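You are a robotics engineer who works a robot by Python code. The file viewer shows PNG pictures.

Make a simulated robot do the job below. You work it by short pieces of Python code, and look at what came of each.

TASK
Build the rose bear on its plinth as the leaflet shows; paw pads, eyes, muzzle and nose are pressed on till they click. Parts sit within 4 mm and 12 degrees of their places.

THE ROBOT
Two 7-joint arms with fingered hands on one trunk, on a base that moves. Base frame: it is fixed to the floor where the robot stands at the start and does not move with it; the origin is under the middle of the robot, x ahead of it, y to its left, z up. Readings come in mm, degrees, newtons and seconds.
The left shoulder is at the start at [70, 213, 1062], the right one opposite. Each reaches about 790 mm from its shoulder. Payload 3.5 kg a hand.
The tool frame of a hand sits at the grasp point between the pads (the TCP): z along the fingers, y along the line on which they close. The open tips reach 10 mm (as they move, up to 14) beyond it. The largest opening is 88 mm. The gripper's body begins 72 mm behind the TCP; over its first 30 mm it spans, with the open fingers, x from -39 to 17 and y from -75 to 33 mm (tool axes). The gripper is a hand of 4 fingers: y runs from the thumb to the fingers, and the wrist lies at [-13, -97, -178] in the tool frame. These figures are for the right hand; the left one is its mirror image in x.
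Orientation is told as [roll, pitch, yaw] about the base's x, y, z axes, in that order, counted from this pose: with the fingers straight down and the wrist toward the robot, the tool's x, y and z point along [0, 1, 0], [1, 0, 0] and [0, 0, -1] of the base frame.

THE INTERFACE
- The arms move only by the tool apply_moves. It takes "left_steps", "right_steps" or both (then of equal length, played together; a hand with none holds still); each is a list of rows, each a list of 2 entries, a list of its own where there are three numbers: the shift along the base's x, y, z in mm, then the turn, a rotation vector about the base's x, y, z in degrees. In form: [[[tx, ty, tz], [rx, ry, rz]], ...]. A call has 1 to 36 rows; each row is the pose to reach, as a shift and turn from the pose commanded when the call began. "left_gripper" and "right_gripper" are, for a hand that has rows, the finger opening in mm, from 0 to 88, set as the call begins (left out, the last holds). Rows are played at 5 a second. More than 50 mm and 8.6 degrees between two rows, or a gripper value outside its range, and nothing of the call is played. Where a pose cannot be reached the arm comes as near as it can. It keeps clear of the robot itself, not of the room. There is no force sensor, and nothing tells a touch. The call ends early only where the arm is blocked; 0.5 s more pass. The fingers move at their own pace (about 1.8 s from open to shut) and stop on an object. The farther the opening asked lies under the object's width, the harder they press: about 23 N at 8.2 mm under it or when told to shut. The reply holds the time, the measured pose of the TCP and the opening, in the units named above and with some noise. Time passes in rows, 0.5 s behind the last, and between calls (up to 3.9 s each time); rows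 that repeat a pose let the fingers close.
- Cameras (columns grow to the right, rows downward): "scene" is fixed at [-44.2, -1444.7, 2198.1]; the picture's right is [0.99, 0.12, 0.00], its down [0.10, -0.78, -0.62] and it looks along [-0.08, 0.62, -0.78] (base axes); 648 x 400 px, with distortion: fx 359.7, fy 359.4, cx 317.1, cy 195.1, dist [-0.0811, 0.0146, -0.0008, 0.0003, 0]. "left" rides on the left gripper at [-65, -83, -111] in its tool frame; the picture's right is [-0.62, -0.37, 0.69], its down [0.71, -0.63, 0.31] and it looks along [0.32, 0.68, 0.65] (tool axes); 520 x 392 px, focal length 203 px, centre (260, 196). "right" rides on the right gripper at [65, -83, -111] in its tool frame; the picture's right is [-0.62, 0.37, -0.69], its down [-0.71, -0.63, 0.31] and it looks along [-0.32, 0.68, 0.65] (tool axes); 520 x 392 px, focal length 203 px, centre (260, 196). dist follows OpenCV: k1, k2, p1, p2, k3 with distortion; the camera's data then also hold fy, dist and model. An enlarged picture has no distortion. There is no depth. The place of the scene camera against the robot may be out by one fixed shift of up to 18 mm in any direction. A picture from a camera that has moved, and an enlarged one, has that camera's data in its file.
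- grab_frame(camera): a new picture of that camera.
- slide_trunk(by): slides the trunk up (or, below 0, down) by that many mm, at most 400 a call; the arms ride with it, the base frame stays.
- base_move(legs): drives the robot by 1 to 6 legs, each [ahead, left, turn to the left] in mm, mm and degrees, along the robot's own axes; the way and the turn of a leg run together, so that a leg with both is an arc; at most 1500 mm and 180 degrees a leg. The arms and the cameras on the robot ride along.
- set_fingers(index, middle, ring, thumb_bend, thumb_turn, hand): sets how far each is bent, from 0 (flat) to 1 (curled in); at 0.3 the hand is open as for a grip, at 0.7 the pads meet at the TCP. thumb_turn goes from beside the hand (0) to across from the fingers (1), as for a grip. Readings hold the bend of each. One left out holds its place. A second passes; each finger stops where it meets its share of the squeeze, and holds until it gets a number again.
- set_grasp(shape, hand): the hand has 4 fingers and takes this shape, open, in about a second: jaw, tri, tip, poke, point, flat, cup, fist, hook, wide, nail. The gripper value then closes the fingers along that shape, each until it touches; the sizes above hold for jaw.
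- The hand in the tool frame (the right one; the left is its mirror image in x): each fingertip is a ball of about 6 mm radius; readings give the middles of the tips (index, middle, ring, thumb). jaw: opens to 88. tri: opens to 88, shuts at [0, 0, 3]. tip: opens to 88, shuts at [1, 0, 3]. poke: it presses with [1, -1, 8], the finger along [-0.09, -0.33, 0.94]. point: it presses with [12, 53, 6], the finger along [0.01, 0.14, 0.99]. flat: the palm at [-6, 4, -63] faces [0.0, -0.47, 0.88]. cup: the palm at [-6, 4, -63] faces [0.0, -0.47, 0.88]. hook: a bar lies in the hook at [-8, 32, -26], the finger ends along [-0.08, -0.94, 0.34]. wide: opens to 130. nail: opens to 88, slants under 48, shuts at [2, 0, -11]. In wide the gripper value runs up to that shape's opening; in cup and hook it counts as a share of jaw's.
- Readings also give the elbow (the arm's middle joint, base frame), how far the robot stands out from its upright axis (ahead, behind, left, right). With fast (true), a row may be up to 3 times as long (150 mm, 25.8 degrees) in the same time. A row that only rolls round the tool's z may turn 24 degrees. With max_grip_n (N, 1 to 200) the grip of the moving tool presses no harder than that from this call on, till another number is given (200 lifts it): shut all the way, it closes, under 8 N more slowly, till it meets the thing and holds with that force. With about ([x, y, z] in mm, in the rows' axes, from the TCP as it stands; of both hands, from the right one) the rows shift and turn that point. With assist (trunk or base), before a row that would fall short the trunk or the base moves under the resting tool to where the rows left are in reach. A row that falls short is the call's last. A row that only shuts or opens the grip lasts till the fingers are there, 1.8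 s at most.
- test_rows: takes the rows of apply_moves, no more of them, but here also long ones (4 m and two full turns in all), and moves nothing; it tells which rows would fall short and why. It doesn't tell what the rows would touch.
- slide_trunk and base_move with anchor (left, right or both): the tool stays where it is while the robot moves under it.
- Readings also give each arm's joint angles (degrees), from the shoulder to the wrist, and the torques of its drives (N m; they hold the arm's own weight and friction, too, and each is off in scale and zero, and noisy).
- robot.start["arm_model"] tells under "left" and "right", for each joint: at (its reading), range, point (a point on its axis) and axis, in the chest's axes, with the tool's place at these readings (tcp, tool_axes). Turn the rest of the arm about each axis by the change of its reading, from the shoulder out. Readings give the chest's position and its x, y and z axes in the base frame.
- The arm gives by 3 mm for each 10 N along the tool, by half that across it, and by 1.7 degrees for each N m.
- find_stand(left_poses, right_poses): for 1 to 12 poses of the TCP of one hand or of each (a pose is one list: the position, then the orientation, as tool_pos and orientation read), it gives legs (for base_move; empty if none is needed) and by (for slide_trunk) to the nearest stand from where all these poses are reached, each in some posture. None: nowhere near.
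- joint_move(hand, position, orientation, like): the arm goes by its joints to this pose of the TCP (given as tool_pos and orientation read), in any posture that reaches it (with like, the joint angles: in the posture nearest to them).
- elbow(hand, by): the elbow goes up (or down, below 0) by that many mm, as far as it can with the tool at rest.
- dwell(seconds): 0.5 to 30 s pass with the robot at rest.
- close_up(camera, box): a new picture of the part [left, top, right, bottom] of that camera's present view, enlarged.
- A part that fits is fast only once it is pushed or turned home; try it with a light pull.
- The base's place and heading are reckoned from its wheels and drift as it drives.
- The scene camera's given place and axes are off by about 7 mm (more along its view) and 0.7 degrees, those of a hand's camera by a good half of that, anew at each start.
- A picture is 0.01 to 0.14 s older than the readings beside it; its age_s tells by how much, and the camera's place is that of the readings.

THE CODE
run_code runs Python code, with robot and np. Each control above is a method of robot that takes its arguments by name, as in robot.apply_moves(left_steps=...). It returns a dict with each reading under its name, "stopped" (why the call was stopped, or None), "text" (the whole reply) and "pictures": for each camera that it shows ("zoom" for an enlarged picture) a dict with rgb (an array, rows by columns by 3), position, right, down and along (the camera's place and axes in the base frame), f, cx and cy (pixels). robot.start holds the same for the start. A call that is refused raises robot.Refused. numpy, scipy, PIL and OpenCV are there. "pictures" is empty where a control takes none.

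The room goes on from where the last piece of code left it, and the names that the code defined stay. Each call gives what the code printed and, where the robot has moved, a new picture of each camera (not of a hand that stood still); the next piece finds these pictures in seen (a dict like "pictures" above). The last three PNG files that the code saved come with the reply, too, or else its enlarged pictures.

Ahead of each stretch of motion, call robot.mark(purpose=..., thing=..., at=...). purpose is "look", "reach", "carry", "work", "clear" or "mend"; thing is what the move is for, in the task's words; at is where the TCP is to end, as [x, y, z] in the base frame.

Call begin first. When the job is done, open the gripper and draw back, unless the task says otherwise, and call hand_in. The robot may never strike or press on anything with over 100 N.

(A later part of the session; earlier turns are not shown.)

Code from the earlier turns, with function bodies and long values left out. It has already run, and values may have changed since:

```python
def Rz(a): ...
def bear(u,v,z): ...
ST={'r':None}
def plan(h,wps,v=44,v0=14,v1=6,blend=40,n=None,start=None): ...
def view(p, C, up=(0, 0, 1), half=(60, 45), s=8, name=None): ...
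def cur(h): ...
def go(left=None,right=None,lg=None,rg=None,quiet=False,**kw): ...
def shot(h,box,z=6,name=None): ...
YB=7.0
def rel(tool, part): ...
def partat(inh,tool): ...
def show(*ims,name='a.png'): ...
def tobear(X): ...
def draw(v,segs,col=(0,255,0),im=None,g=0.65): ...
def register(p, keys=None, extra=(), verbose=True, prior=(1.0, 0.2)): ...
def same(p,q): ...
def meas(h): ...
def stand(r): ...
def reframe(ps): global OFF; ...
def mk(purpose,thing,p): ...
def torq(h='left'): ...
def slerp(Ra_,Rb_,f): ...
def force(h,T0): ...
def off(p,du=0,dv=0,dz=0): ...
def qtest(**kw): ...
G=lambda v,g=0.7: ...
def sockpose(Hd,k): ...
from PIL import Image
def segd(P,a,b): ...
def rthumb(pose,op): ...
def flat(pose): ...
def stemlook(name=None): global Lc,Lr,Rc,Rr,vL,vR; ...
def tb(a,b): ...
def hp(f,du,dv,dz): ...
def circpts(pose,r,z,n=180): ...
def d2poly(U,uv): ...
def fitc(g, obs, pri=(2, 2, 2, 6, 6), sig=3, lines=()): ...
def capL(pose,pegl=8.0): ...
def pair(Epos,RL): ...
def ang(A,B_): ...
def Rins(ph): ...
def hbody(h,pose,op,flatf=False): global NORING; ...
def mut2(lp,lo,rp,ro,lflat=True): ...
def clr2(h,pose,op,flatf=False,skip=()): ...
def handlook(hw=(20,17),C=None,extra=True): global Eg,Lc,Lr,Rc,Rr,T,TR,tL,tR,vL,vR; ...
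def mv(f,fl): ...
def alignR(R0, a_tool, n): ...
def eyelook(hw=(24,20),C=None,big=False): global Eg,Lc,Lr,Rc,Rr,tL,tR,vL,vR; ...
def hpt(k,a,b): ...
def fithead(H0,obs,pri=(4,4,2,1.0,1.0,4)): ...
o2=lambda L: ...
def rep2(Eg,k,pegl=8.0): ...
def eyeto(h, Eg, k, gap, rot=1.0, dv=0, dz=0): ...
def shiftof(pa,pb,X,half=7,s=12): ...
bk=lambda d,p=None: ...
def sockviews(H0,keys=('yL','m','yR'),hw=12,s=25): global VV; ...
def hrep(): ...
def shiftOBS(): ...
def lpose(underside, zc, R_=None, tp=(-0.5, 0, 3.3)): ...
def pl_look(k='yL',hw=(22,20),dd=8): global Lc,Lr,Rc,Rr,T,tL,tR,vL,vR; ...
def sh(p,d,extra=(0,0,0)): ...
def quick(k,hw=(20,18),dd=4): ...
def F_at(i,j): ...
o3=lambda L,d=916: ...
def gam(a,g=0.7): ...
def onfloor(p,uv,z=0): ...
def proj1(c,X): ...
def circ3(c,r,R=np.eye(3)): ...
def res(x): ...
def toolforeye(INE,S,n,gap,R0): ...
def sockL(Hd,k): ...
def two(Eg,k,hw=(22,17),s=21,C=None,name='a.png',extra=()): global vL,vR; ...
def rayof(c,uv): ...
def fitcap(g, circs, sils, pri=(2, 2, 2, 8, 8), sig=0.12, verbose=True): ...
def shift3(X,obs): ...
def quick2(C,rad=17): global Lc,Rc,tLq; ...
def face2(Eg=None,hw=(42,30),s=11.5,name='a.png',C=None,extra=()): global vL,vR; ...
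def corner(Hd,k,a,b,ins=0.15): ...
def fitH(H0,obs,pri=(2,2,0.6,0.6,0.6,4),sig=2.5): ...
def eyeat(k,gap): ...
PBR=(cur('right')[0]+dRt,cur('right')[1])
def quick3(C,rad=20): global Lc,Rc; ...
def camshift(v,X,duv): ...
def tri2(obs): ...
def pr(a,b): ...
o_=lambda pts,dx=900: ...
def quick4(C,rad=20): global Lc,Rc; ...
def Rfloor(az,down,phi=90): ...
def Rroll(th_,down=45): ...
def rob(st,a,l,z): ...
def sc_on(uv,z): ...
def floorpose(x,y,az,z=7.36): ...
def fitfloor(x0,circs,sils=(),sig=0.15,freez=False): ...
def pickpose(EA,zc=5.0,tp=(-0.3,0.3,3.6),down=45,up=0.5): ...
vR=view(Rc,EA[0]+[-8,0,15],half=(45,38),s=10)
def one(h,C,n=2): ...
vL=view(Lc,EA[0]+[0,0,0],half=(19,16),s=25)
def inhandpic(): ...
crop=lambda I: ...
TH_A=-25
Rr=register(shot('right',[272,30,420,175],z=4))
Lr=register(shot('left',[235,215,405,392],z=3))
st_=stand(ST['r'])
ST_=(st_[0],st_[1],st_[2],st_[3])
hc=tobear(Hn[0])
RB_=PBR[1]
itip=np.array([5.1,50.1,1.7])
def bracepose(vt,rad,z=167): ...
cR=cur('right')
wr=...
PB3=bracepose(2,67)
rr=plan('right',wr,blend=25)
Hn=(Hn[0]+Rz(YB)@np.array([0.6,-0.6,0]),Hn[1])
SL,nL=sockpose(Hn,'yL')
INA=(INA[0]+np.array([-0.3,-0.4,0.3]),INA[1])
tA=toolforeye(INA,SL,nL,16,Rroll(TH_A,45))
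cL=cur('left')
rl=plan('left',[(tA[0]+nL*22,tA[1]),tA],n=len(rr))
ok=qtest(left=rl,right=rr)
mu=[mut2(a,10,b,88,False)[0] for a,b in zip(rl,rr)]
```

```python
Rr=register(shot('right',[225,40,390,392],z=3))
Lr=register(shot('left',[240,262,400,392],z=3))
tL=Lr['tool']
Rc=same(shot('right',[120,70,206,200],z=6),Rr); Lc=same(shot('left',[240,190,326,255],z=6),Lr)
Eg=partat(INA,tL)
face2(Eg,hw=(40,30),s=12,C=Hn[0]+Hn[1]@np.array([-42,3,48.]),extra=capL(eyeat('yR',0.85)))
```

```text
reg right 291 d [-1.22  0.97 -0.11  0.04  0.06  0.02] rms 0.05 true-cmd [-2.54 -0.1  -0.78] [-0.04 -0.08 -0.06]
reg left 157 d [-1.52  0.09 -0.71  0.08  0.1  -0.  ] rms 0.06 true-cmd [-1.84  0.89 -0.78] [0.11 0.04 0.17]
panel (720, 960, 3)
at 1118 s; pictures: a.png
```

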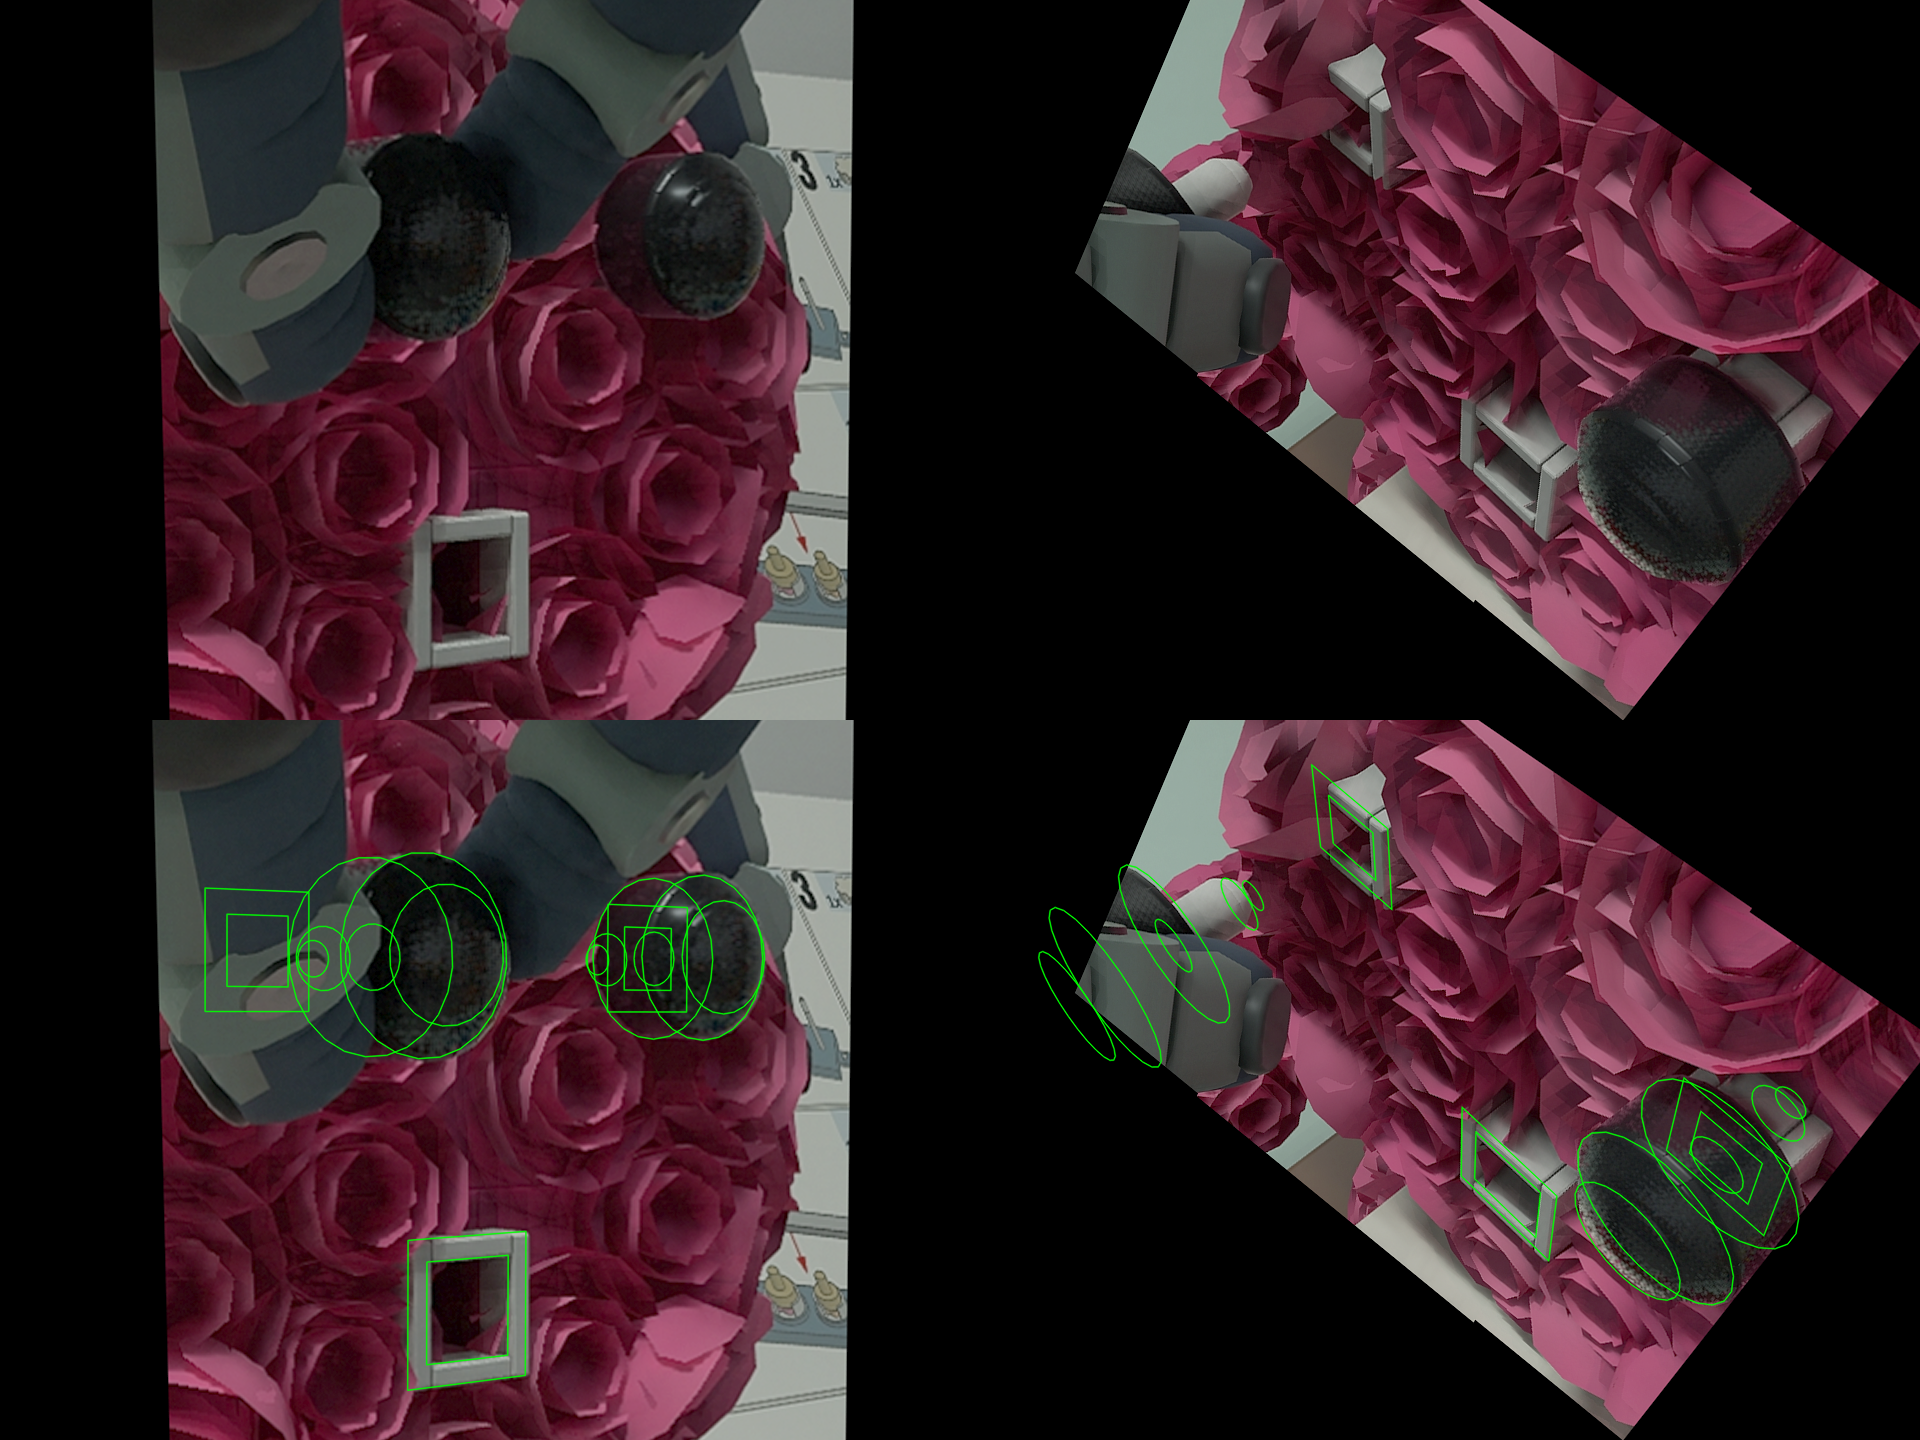

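```python
two(Eg,'yL',hw=(17,13),s=28,C=Eg[0]-nL*3)
```

```text
panel (728, 952, 3)
at 1118 s; pictures: a.png
```

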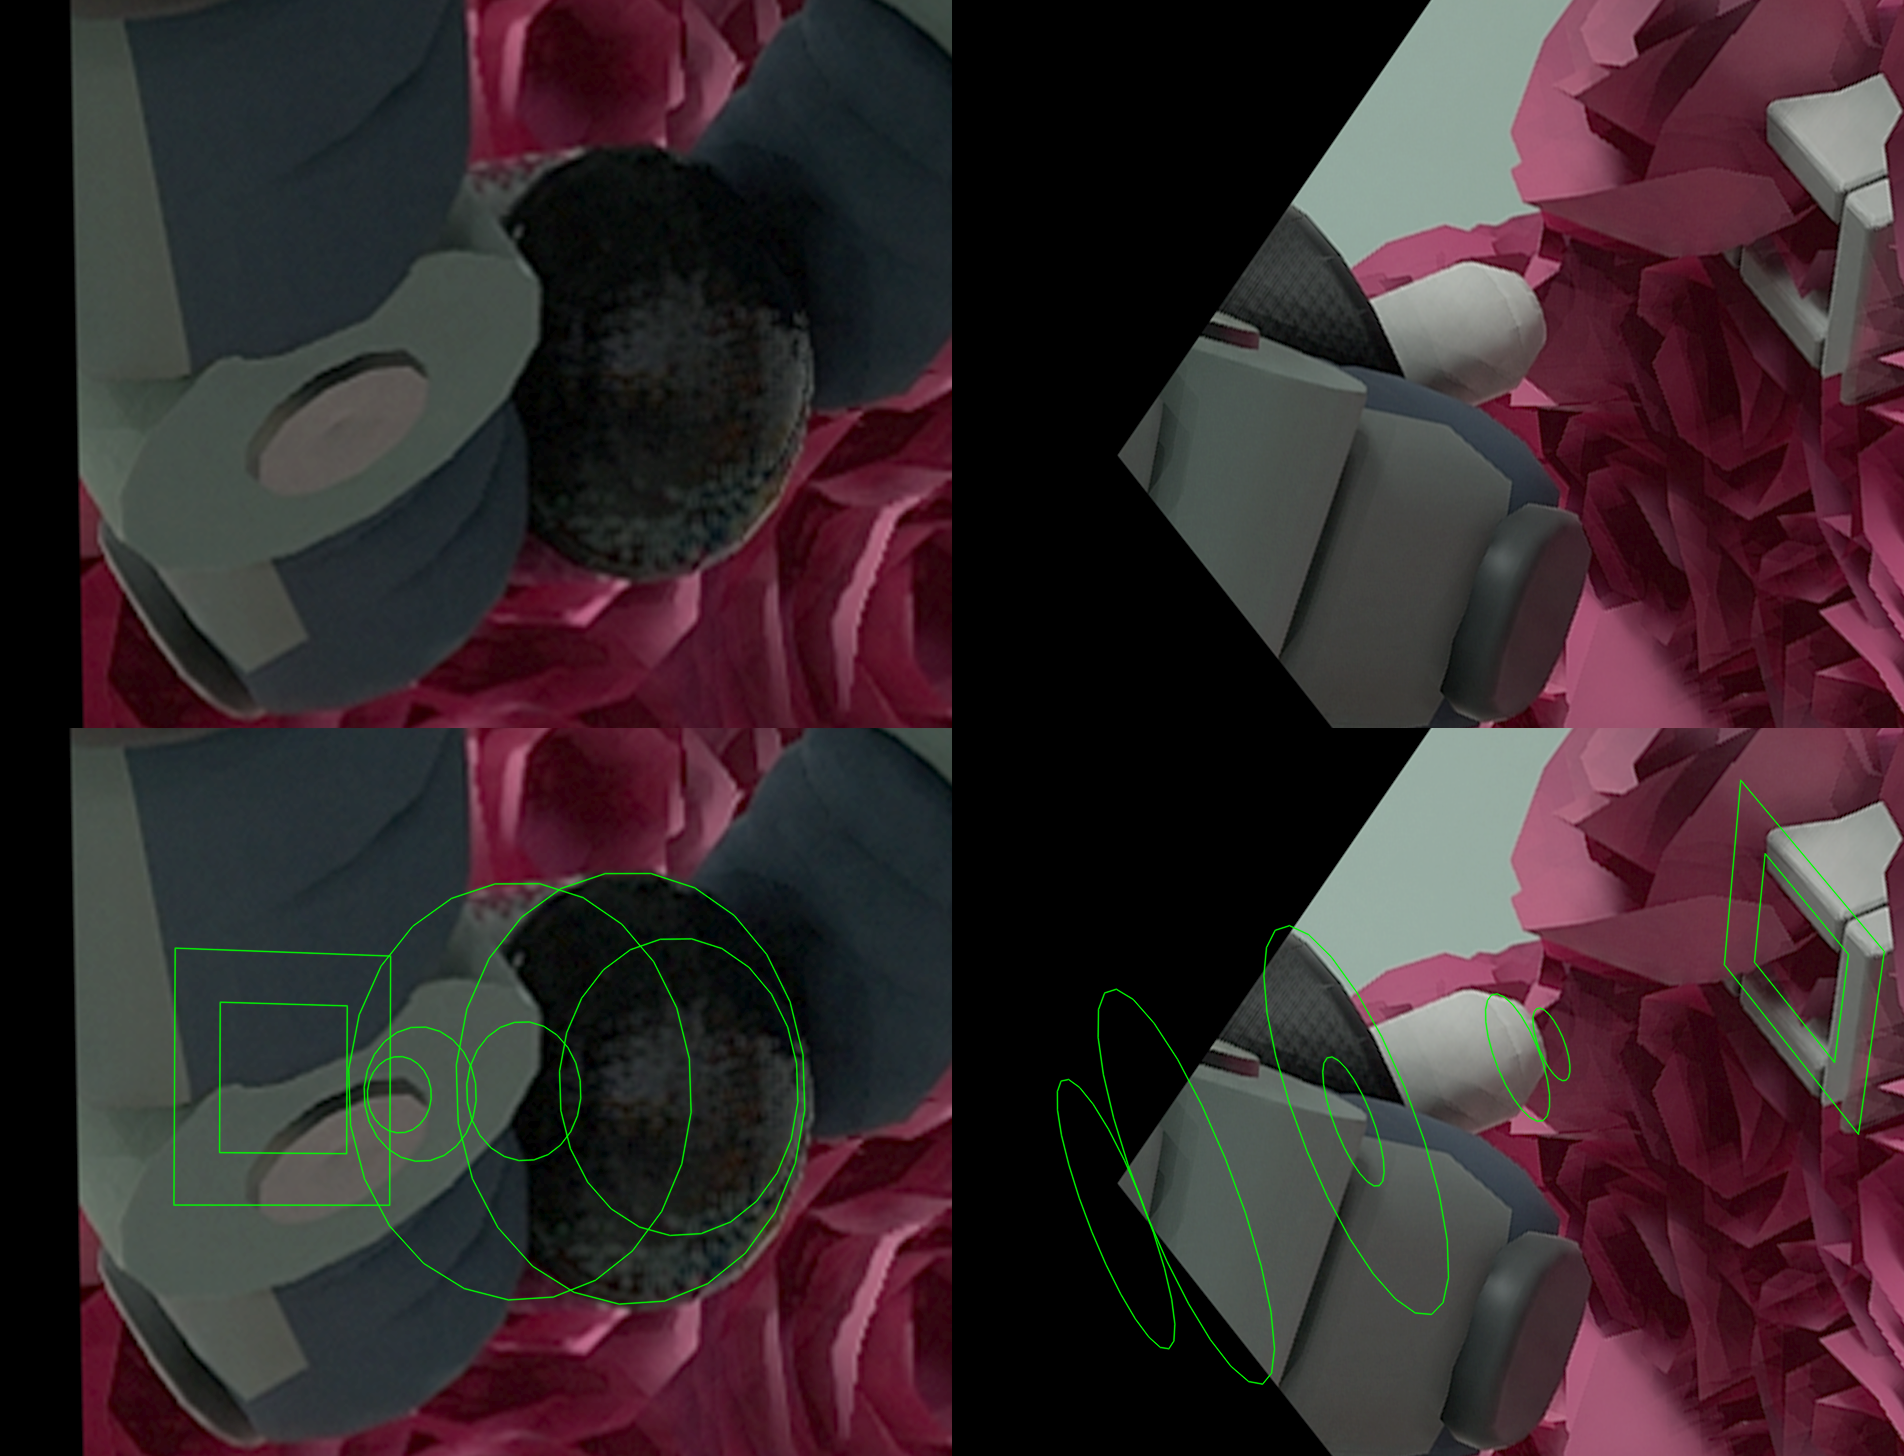

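```python
o_=lambda pts,dx=952:[(a-dx,b) for a,b in pts]
circs=[(vL,6.6,7.36,[(515,210),(560,168),(625,146),(680,155),(808,320),(813,385),(795,470),(752,540),(700,570),(645,580),(580,568),(530,530)]),
       (vR,0,7.36,o_([(1300,210),(1340,258),(1372,310),(1402,372)])),
       (vR,-8.0,1.5,o_([(1524,277),(1538,295),(1545,333)]))]
sils=[(vR,2.45,o_([(1375,298),(1420,277),(1465,262),(1480,402),(1510,391)])),(vL,7.36,[(475,166),(550,152)])]
Eg=fitcap(Eg,circs,sils,pri=(1.5,1.5,1.5,5,5))
INA=rel(tL,Eg); print(INA[0],INA[1][:,2]); rep2(Eg,'yL')
two(Eg,'yL',hw=(17,13),s=28,C=vL['position']+vL['along']*vL['f']/28)
```

```text
x [-0.53  0.39 -0.21  3.58 -0.9 ] res [ 0.5  0.3  0.1  0.1  2.1  2.6  2.7  2.9  0.9  0.1  0.7  0.8  1.7  0.7  0.3  0.2  0.2  0.5  0.9  0.9  1.3  0.1 -0.5  0.1 -1.3  0.6]
[3.04 0.57 6.8 ] [-0.72  0.06 -0.69]
underside [-18.28   1.47  -0.98] peg tip [-10.3    2.    -1.08] tilt (v,z) deg [ 3.8 -0.7]
panel (728, 952, 3)
at 1118 s; pictures: a.png
```

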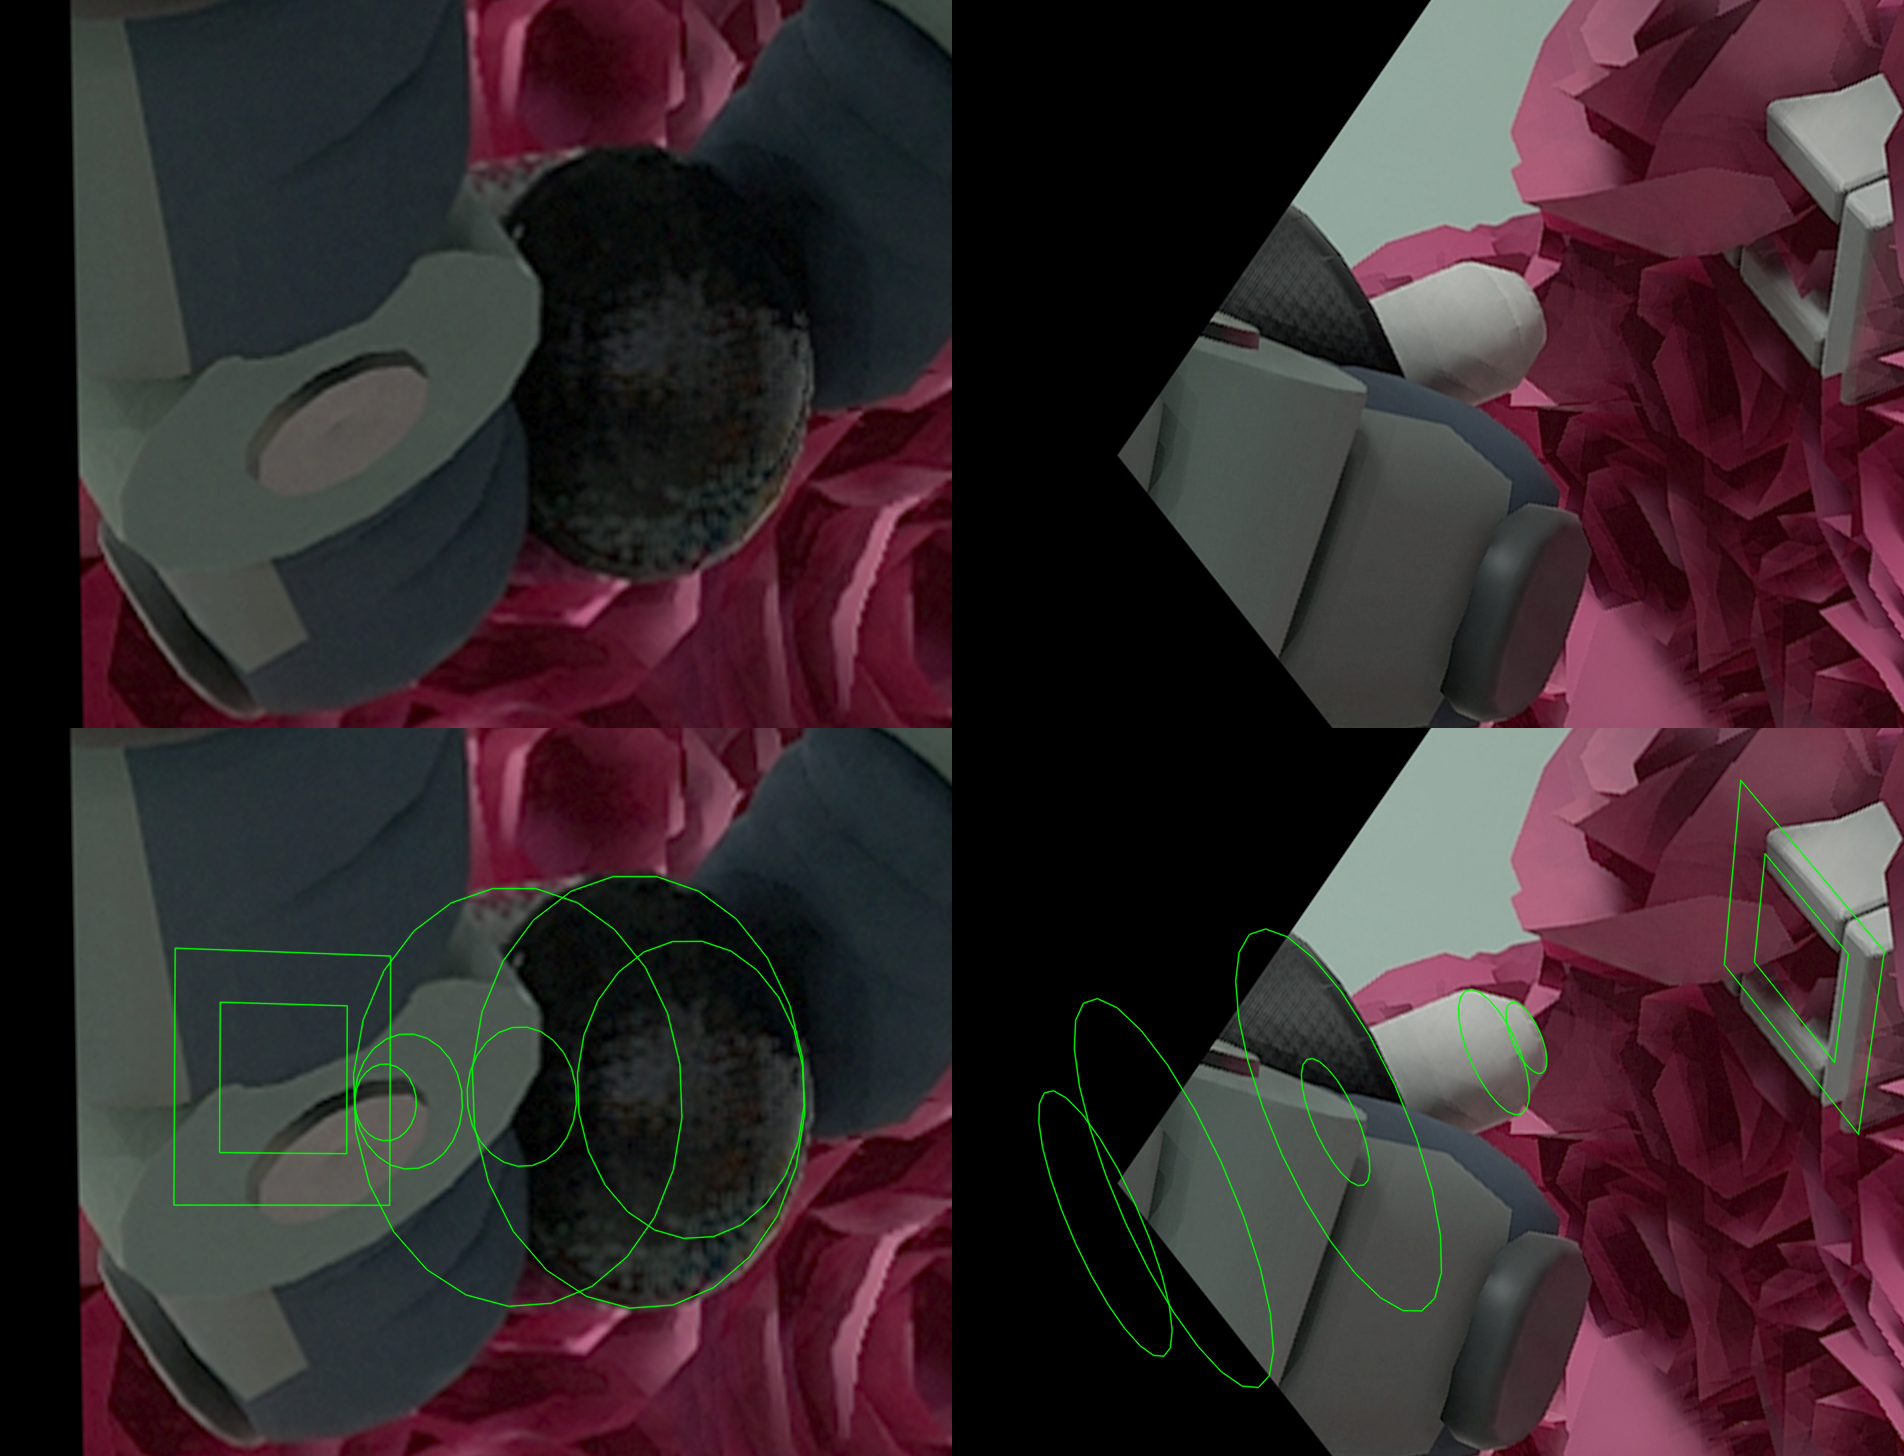

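```python
t1=eyeto('left',Eg,'yL',10.6,rot=0.8); c0=cur('left'); m0=meas('left')[0]
mk('carry','eye',t1[0]-nL*7)
go(left=[(c0[0]+(t1[0]-c0[0])*0.6,slerp(c0[1],t1[1],0.7)),t1])
print('residual',(m0+t1[0]-c0[0]-meas('left')[0])@Rz(YB))
_=one('left',SL,n=1)
Rc=same(shot('right',[128,70,214,135],z=6),Rr); Lc=shot('left',[240,190,326,255],z=6)
Lc['position']=Lc['position']+np.array([-1.52,0.09,-0.71]); tLq=(Lc['tool'][0]+np.array([-1.52,0.09,-0.71]),Lc['tool'][1])
Eg=partat(INA,tLq); rep2(Eg,'yL')
vL=view(Lc,Hn[0]+Hn[1]@np.array([-42,3,46.]),half=(28,25),s=16); vR=view(Rc,SL+nL*4,half=(13,11.1),s=36)
seg=capL(Eg)+sockL(Hn,'yL')+sockL(Hn,'m')+capL(eyeat('yR',0.85))
Image.fromarray(np.vstack([np.hstack([G(vL)[:798],G(vR)[:798]]),np.hstack([draw(vL,seg)[:798],draw(vR,seg)[:798]])])).save('a.png'); print(vL['rgb'].shape)
```

```text
t 1118.9 left [ 593.92 -665.5   976.4 ] [45.6, -24.9, -89.6] err [-1.45  1.59 -0.59] [0.06 0.27 0.17] open 7.8 q [99, 35, 64, 116, -2, 49, -118] chest 1137.9
residual [ 1.45 -1.09  0.28]
underside [-11.58   0.24   0.39] peg tip [-3.58  0.34  0.34] tilt (v,z) deg [ 0.7 -0.3]
(800, 896, 3)
at 1121 s; pictures: scene, left, a.png
```

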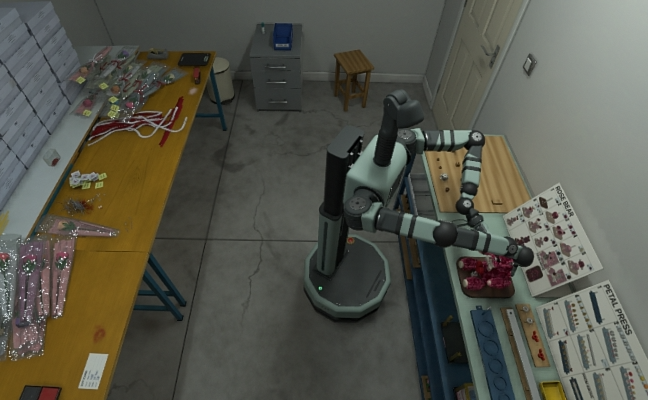

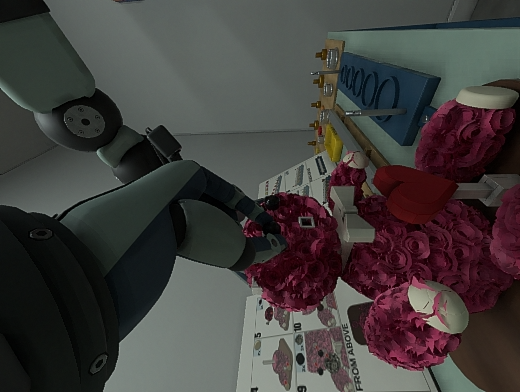

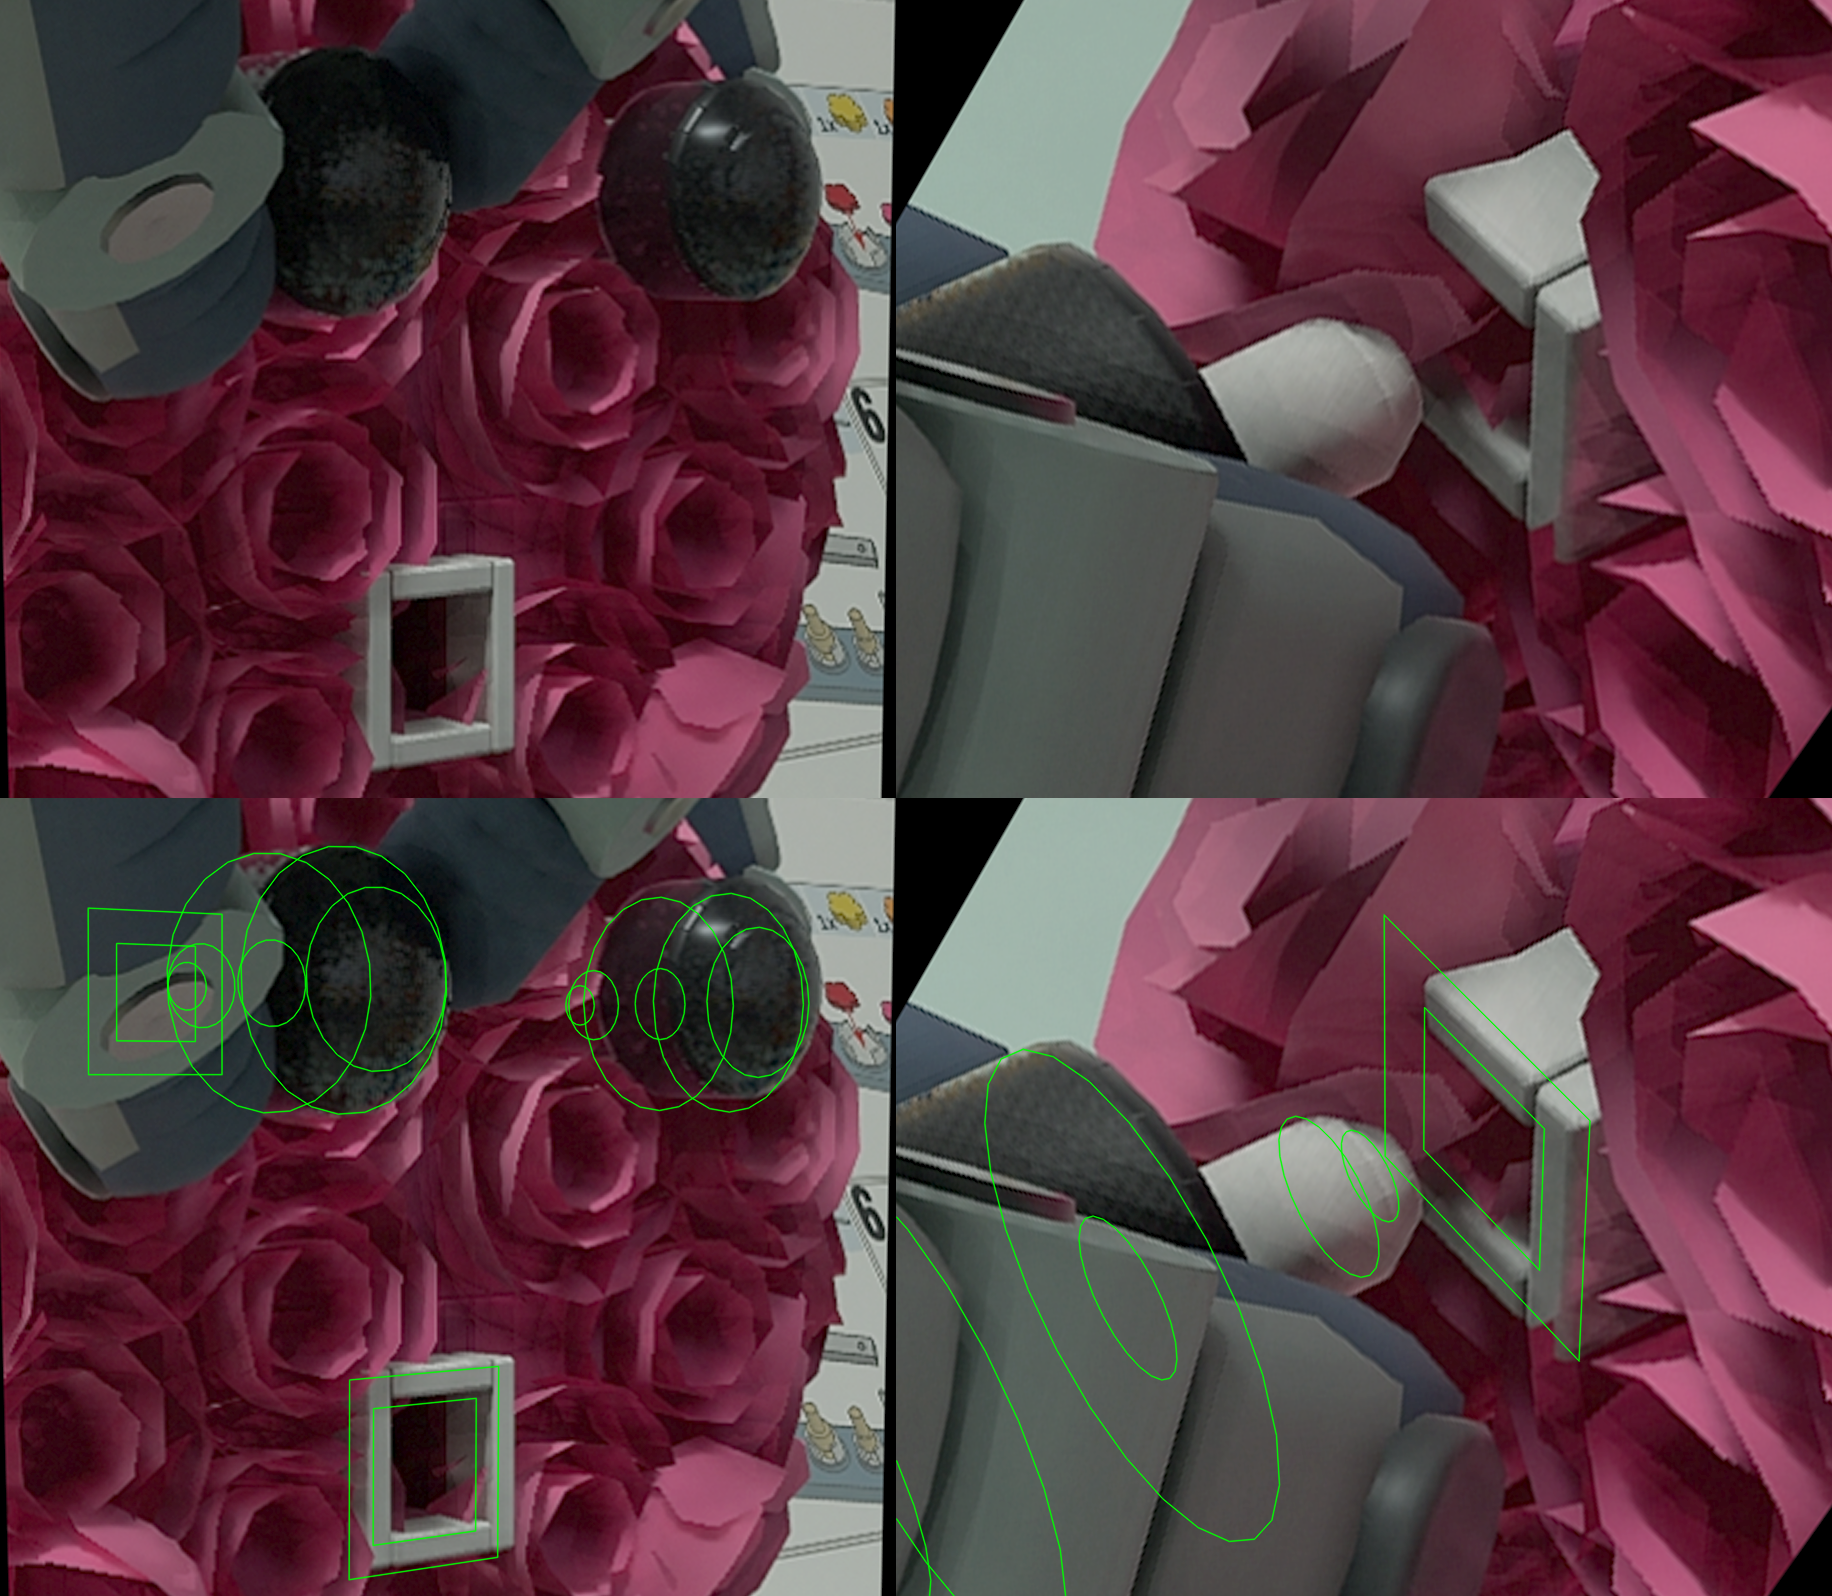

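```python
d=shift3(SL,[(vL,(-13,11)),(vR,(22,0))]); print(d@Rz(YB))
Lc['position']=Lc['position']+d; tLq=(tLq[0]+d,tLq[1])
Eg=partat(INA,tLq); rep2(Eg,'yL')
vL=view(Lc,Hn[0]+Hn[1]@np.array([-42,3,46.]),half=(28,25),s=16)
seg=capL(Eg)+sockL(Hn,'yL')+sockL(Hn,'m')+capL(eyeat('yR',0.85))
show(draw(vL,seg),draw(vR,seg),name='a.png')
```

```text
[ 0.89  0.2  -0.68]
underside [-10.7    0.46  -0.3 ] peg tip [-2.71  0.56 -0.35] tilt (v,z) deg [ 0.7 -0.3]
at 1121 s; pictures: a.png
```

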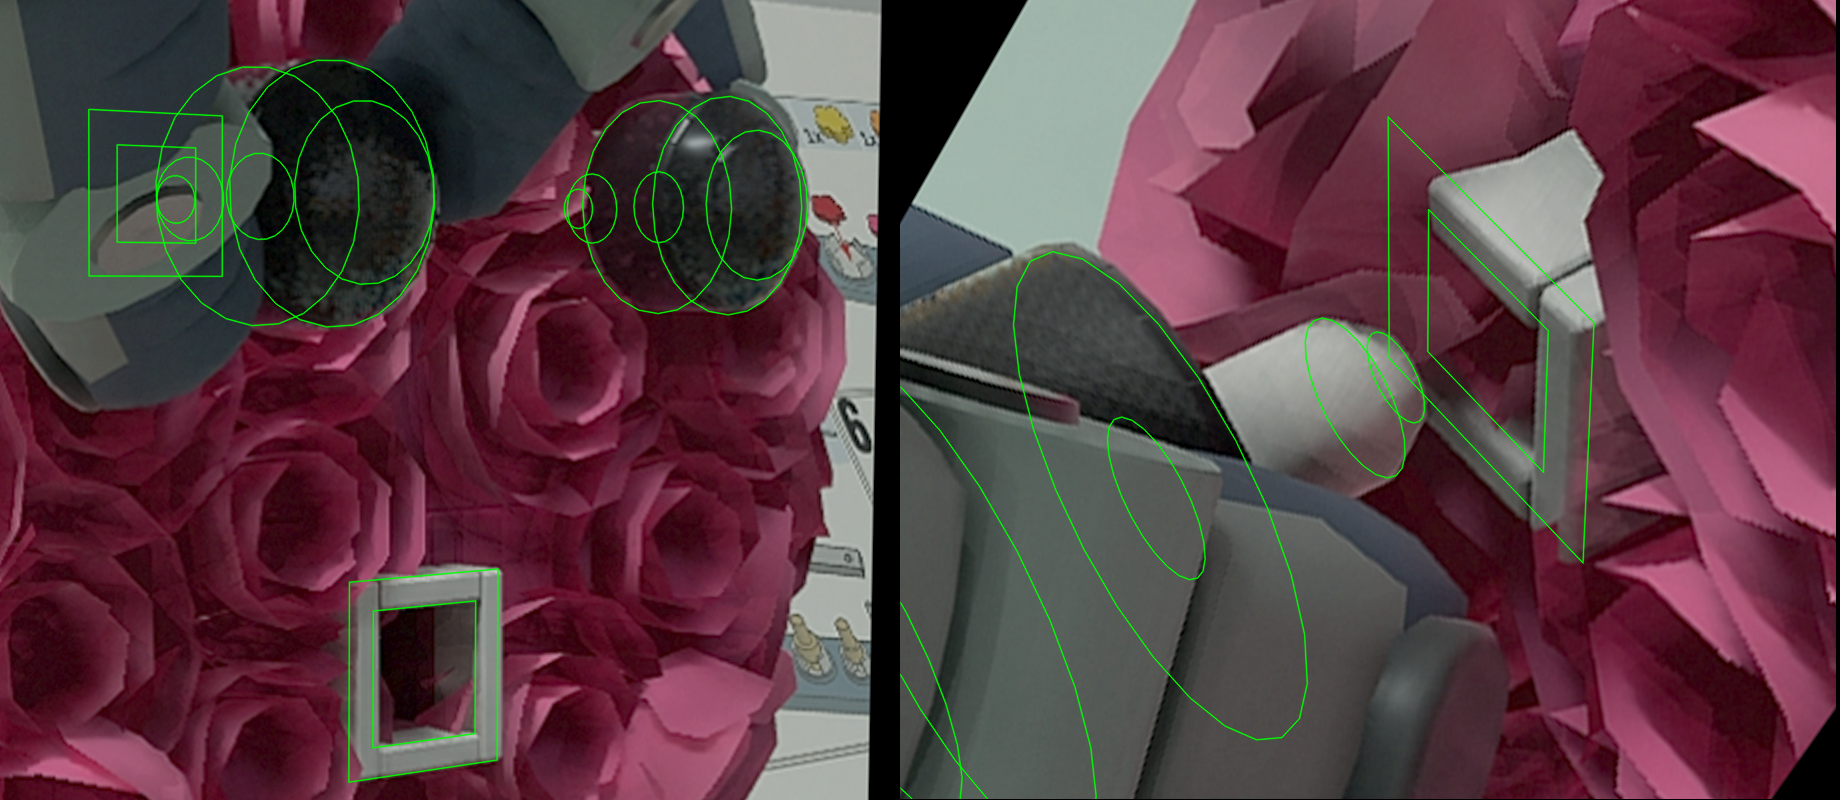

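```python
c0=cur('left'); m0=meas('left')[0]; T0L=torq('left')
lat=Hn[1]@np.array([0,-0.45,0.35])
rows=[(c0[0]+lat-nL*a,c0[1]) for a in (1.2,3.5,5.6,7.4)]
mk('work','eye',rows[-1][0])
go(left=rows)
print('moved',(meas('left')[0]-m0)@Rz(YB),'force',force('left',T0L),ST['r']['left_fingertips'])
def lookA(Eg=None,dd=None):
    global Lc,Rc,vL,vR,tLq
    dd=np.array([-1.52,0.09,-0.71])+d if dd is None else dd
    Rc=same(shot('right',[128,70,214,135],z=6),Rr); Lc=shot('left',[240,190,326,255],z=6)
    Lc['position']=Lc['position']+dd; tLq=(Lc['tool'][0]+dd,Lc['tool'][1])
    if Eg is None: Eg=partat(INA,tLq); rep2(Eg,'yL')
    vL=view(Lc,Hn[0]+Hn[1]@np.array([-42,3,46.]),half=(28,25),s=16); vR=view(Rc,SL+nL*4,half=(13,11.1),s=36)
    seg=capL(Eg)+sockL(Hn,'yL')+sockL(Hn,'m')+capL(eyeat('yR',0.85))
    Image.fromarray(np.vstack([np.hstack([G(vL)[:798],G(vR)[:798]]),np.hstack([draw(vL,seg)[:798],draw(vR,seg)[:798]])])).save('a.png')
lookA()
```

```text
t 1122.6 left [ 602.45 -667.68  978.1 ] [45.5, -25.0, -89.6] err [-0.33 -0.65  0.71] [-0.04  0.36  0.12] open 7.9 q [99, 35, 64, 115, -2, 48, -118] chest 1137.9
moved [ 8.29 -2.96  1.7 ] force [ 1.2 -0.5 -0.2] [[-0.2, 11.1, 4.5], [7.3, -3.4, -45.4], [20.7, -4.1, -52.1], [-0.7, -12.2, 3.0]]
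underside [-2.98 -1.17 -0.37] peg tip [ 5.02 -1.07 -0.44] tilt (v,z) deg [ 0.7 -0.5]
at 1124 s; pictures: scene, left, a.png
```

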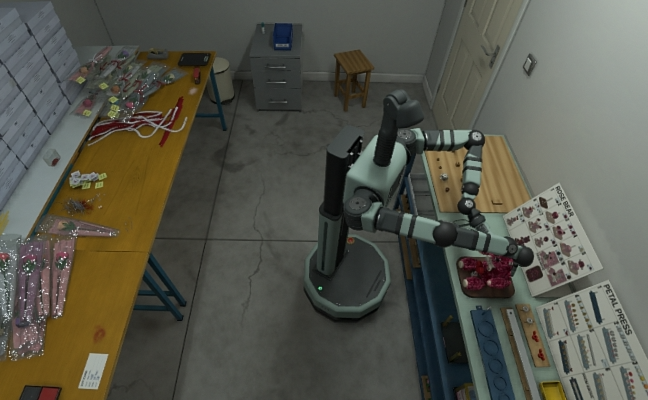

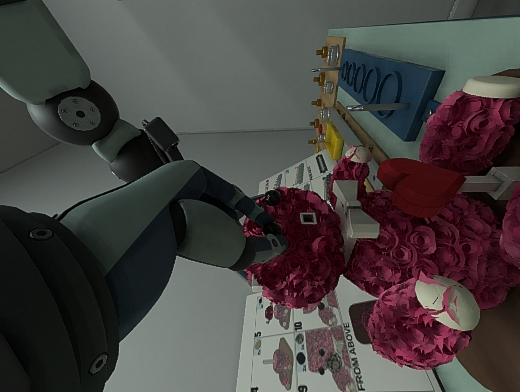

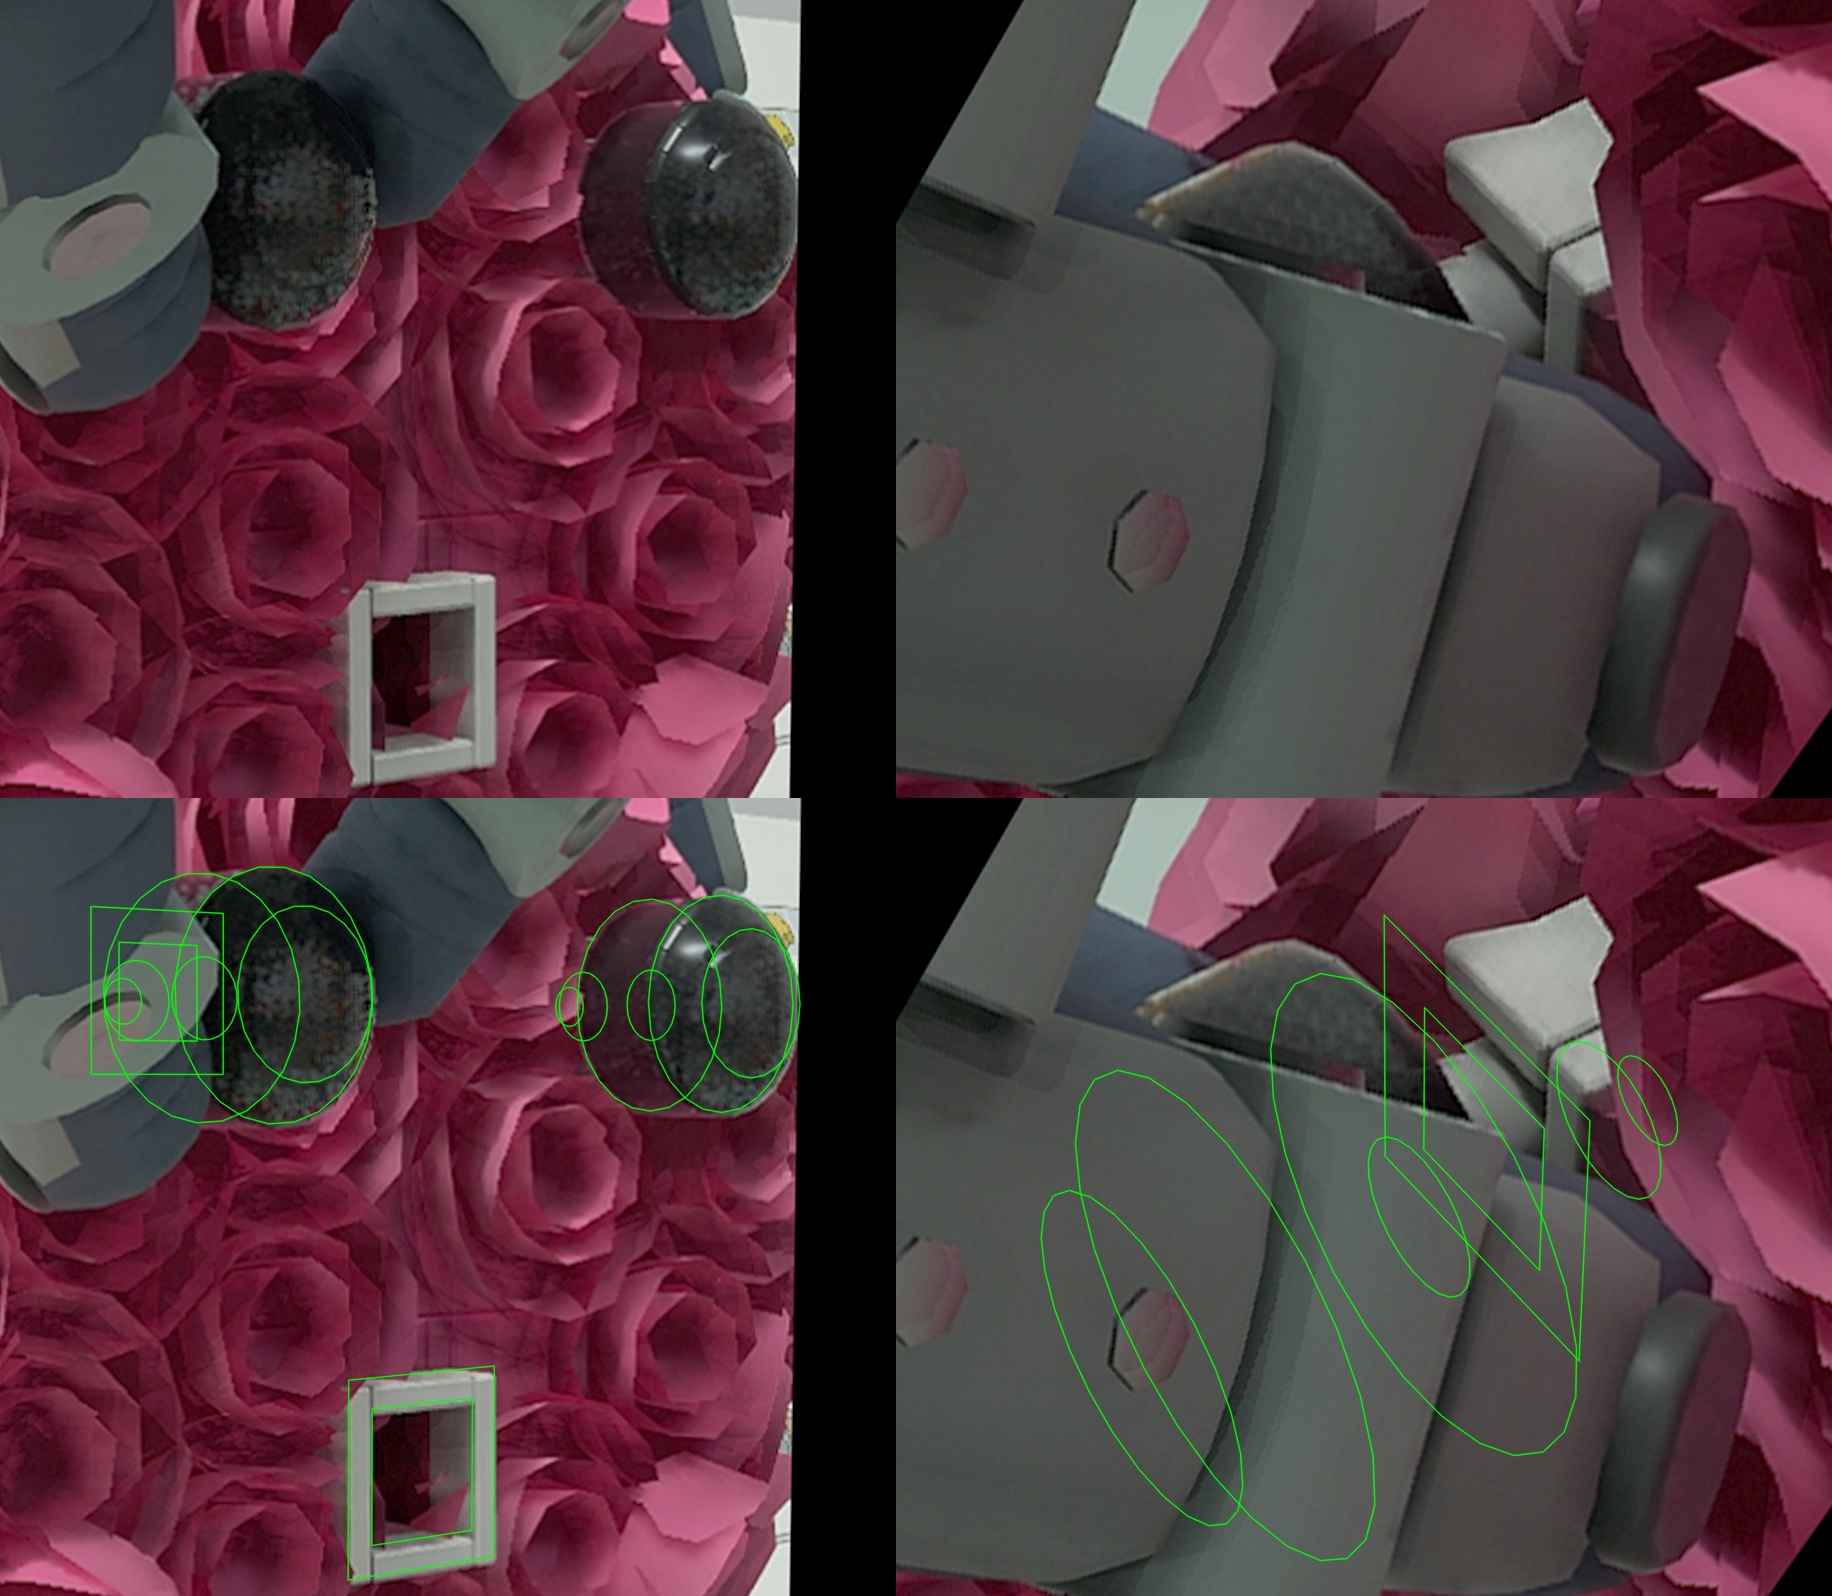

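```python
go(left=[cur('left')],lg=24,max_grip_n=15)
print(ST['r']['left_fingertips'])
lookA(eyeat('yL',3.5))
```

```text
t 1127.9 left [ 602.54 -666.68  977.  ] [45.6, -24.9, -89.6] err [-0.24  0.35 -0.39] [0.06 0.27 0.17] open 26.4 q [99, 35, 64, 115, -2, 48, -118] chest 1137.9
[[0.6, 17.6, 3.4], [7.0, -2.7, -40.1], [21.1, -6.1, -46.7], [-0.5, -17.9, 1.7]]
at 1129 s; pictures: scene, left, a.png
```

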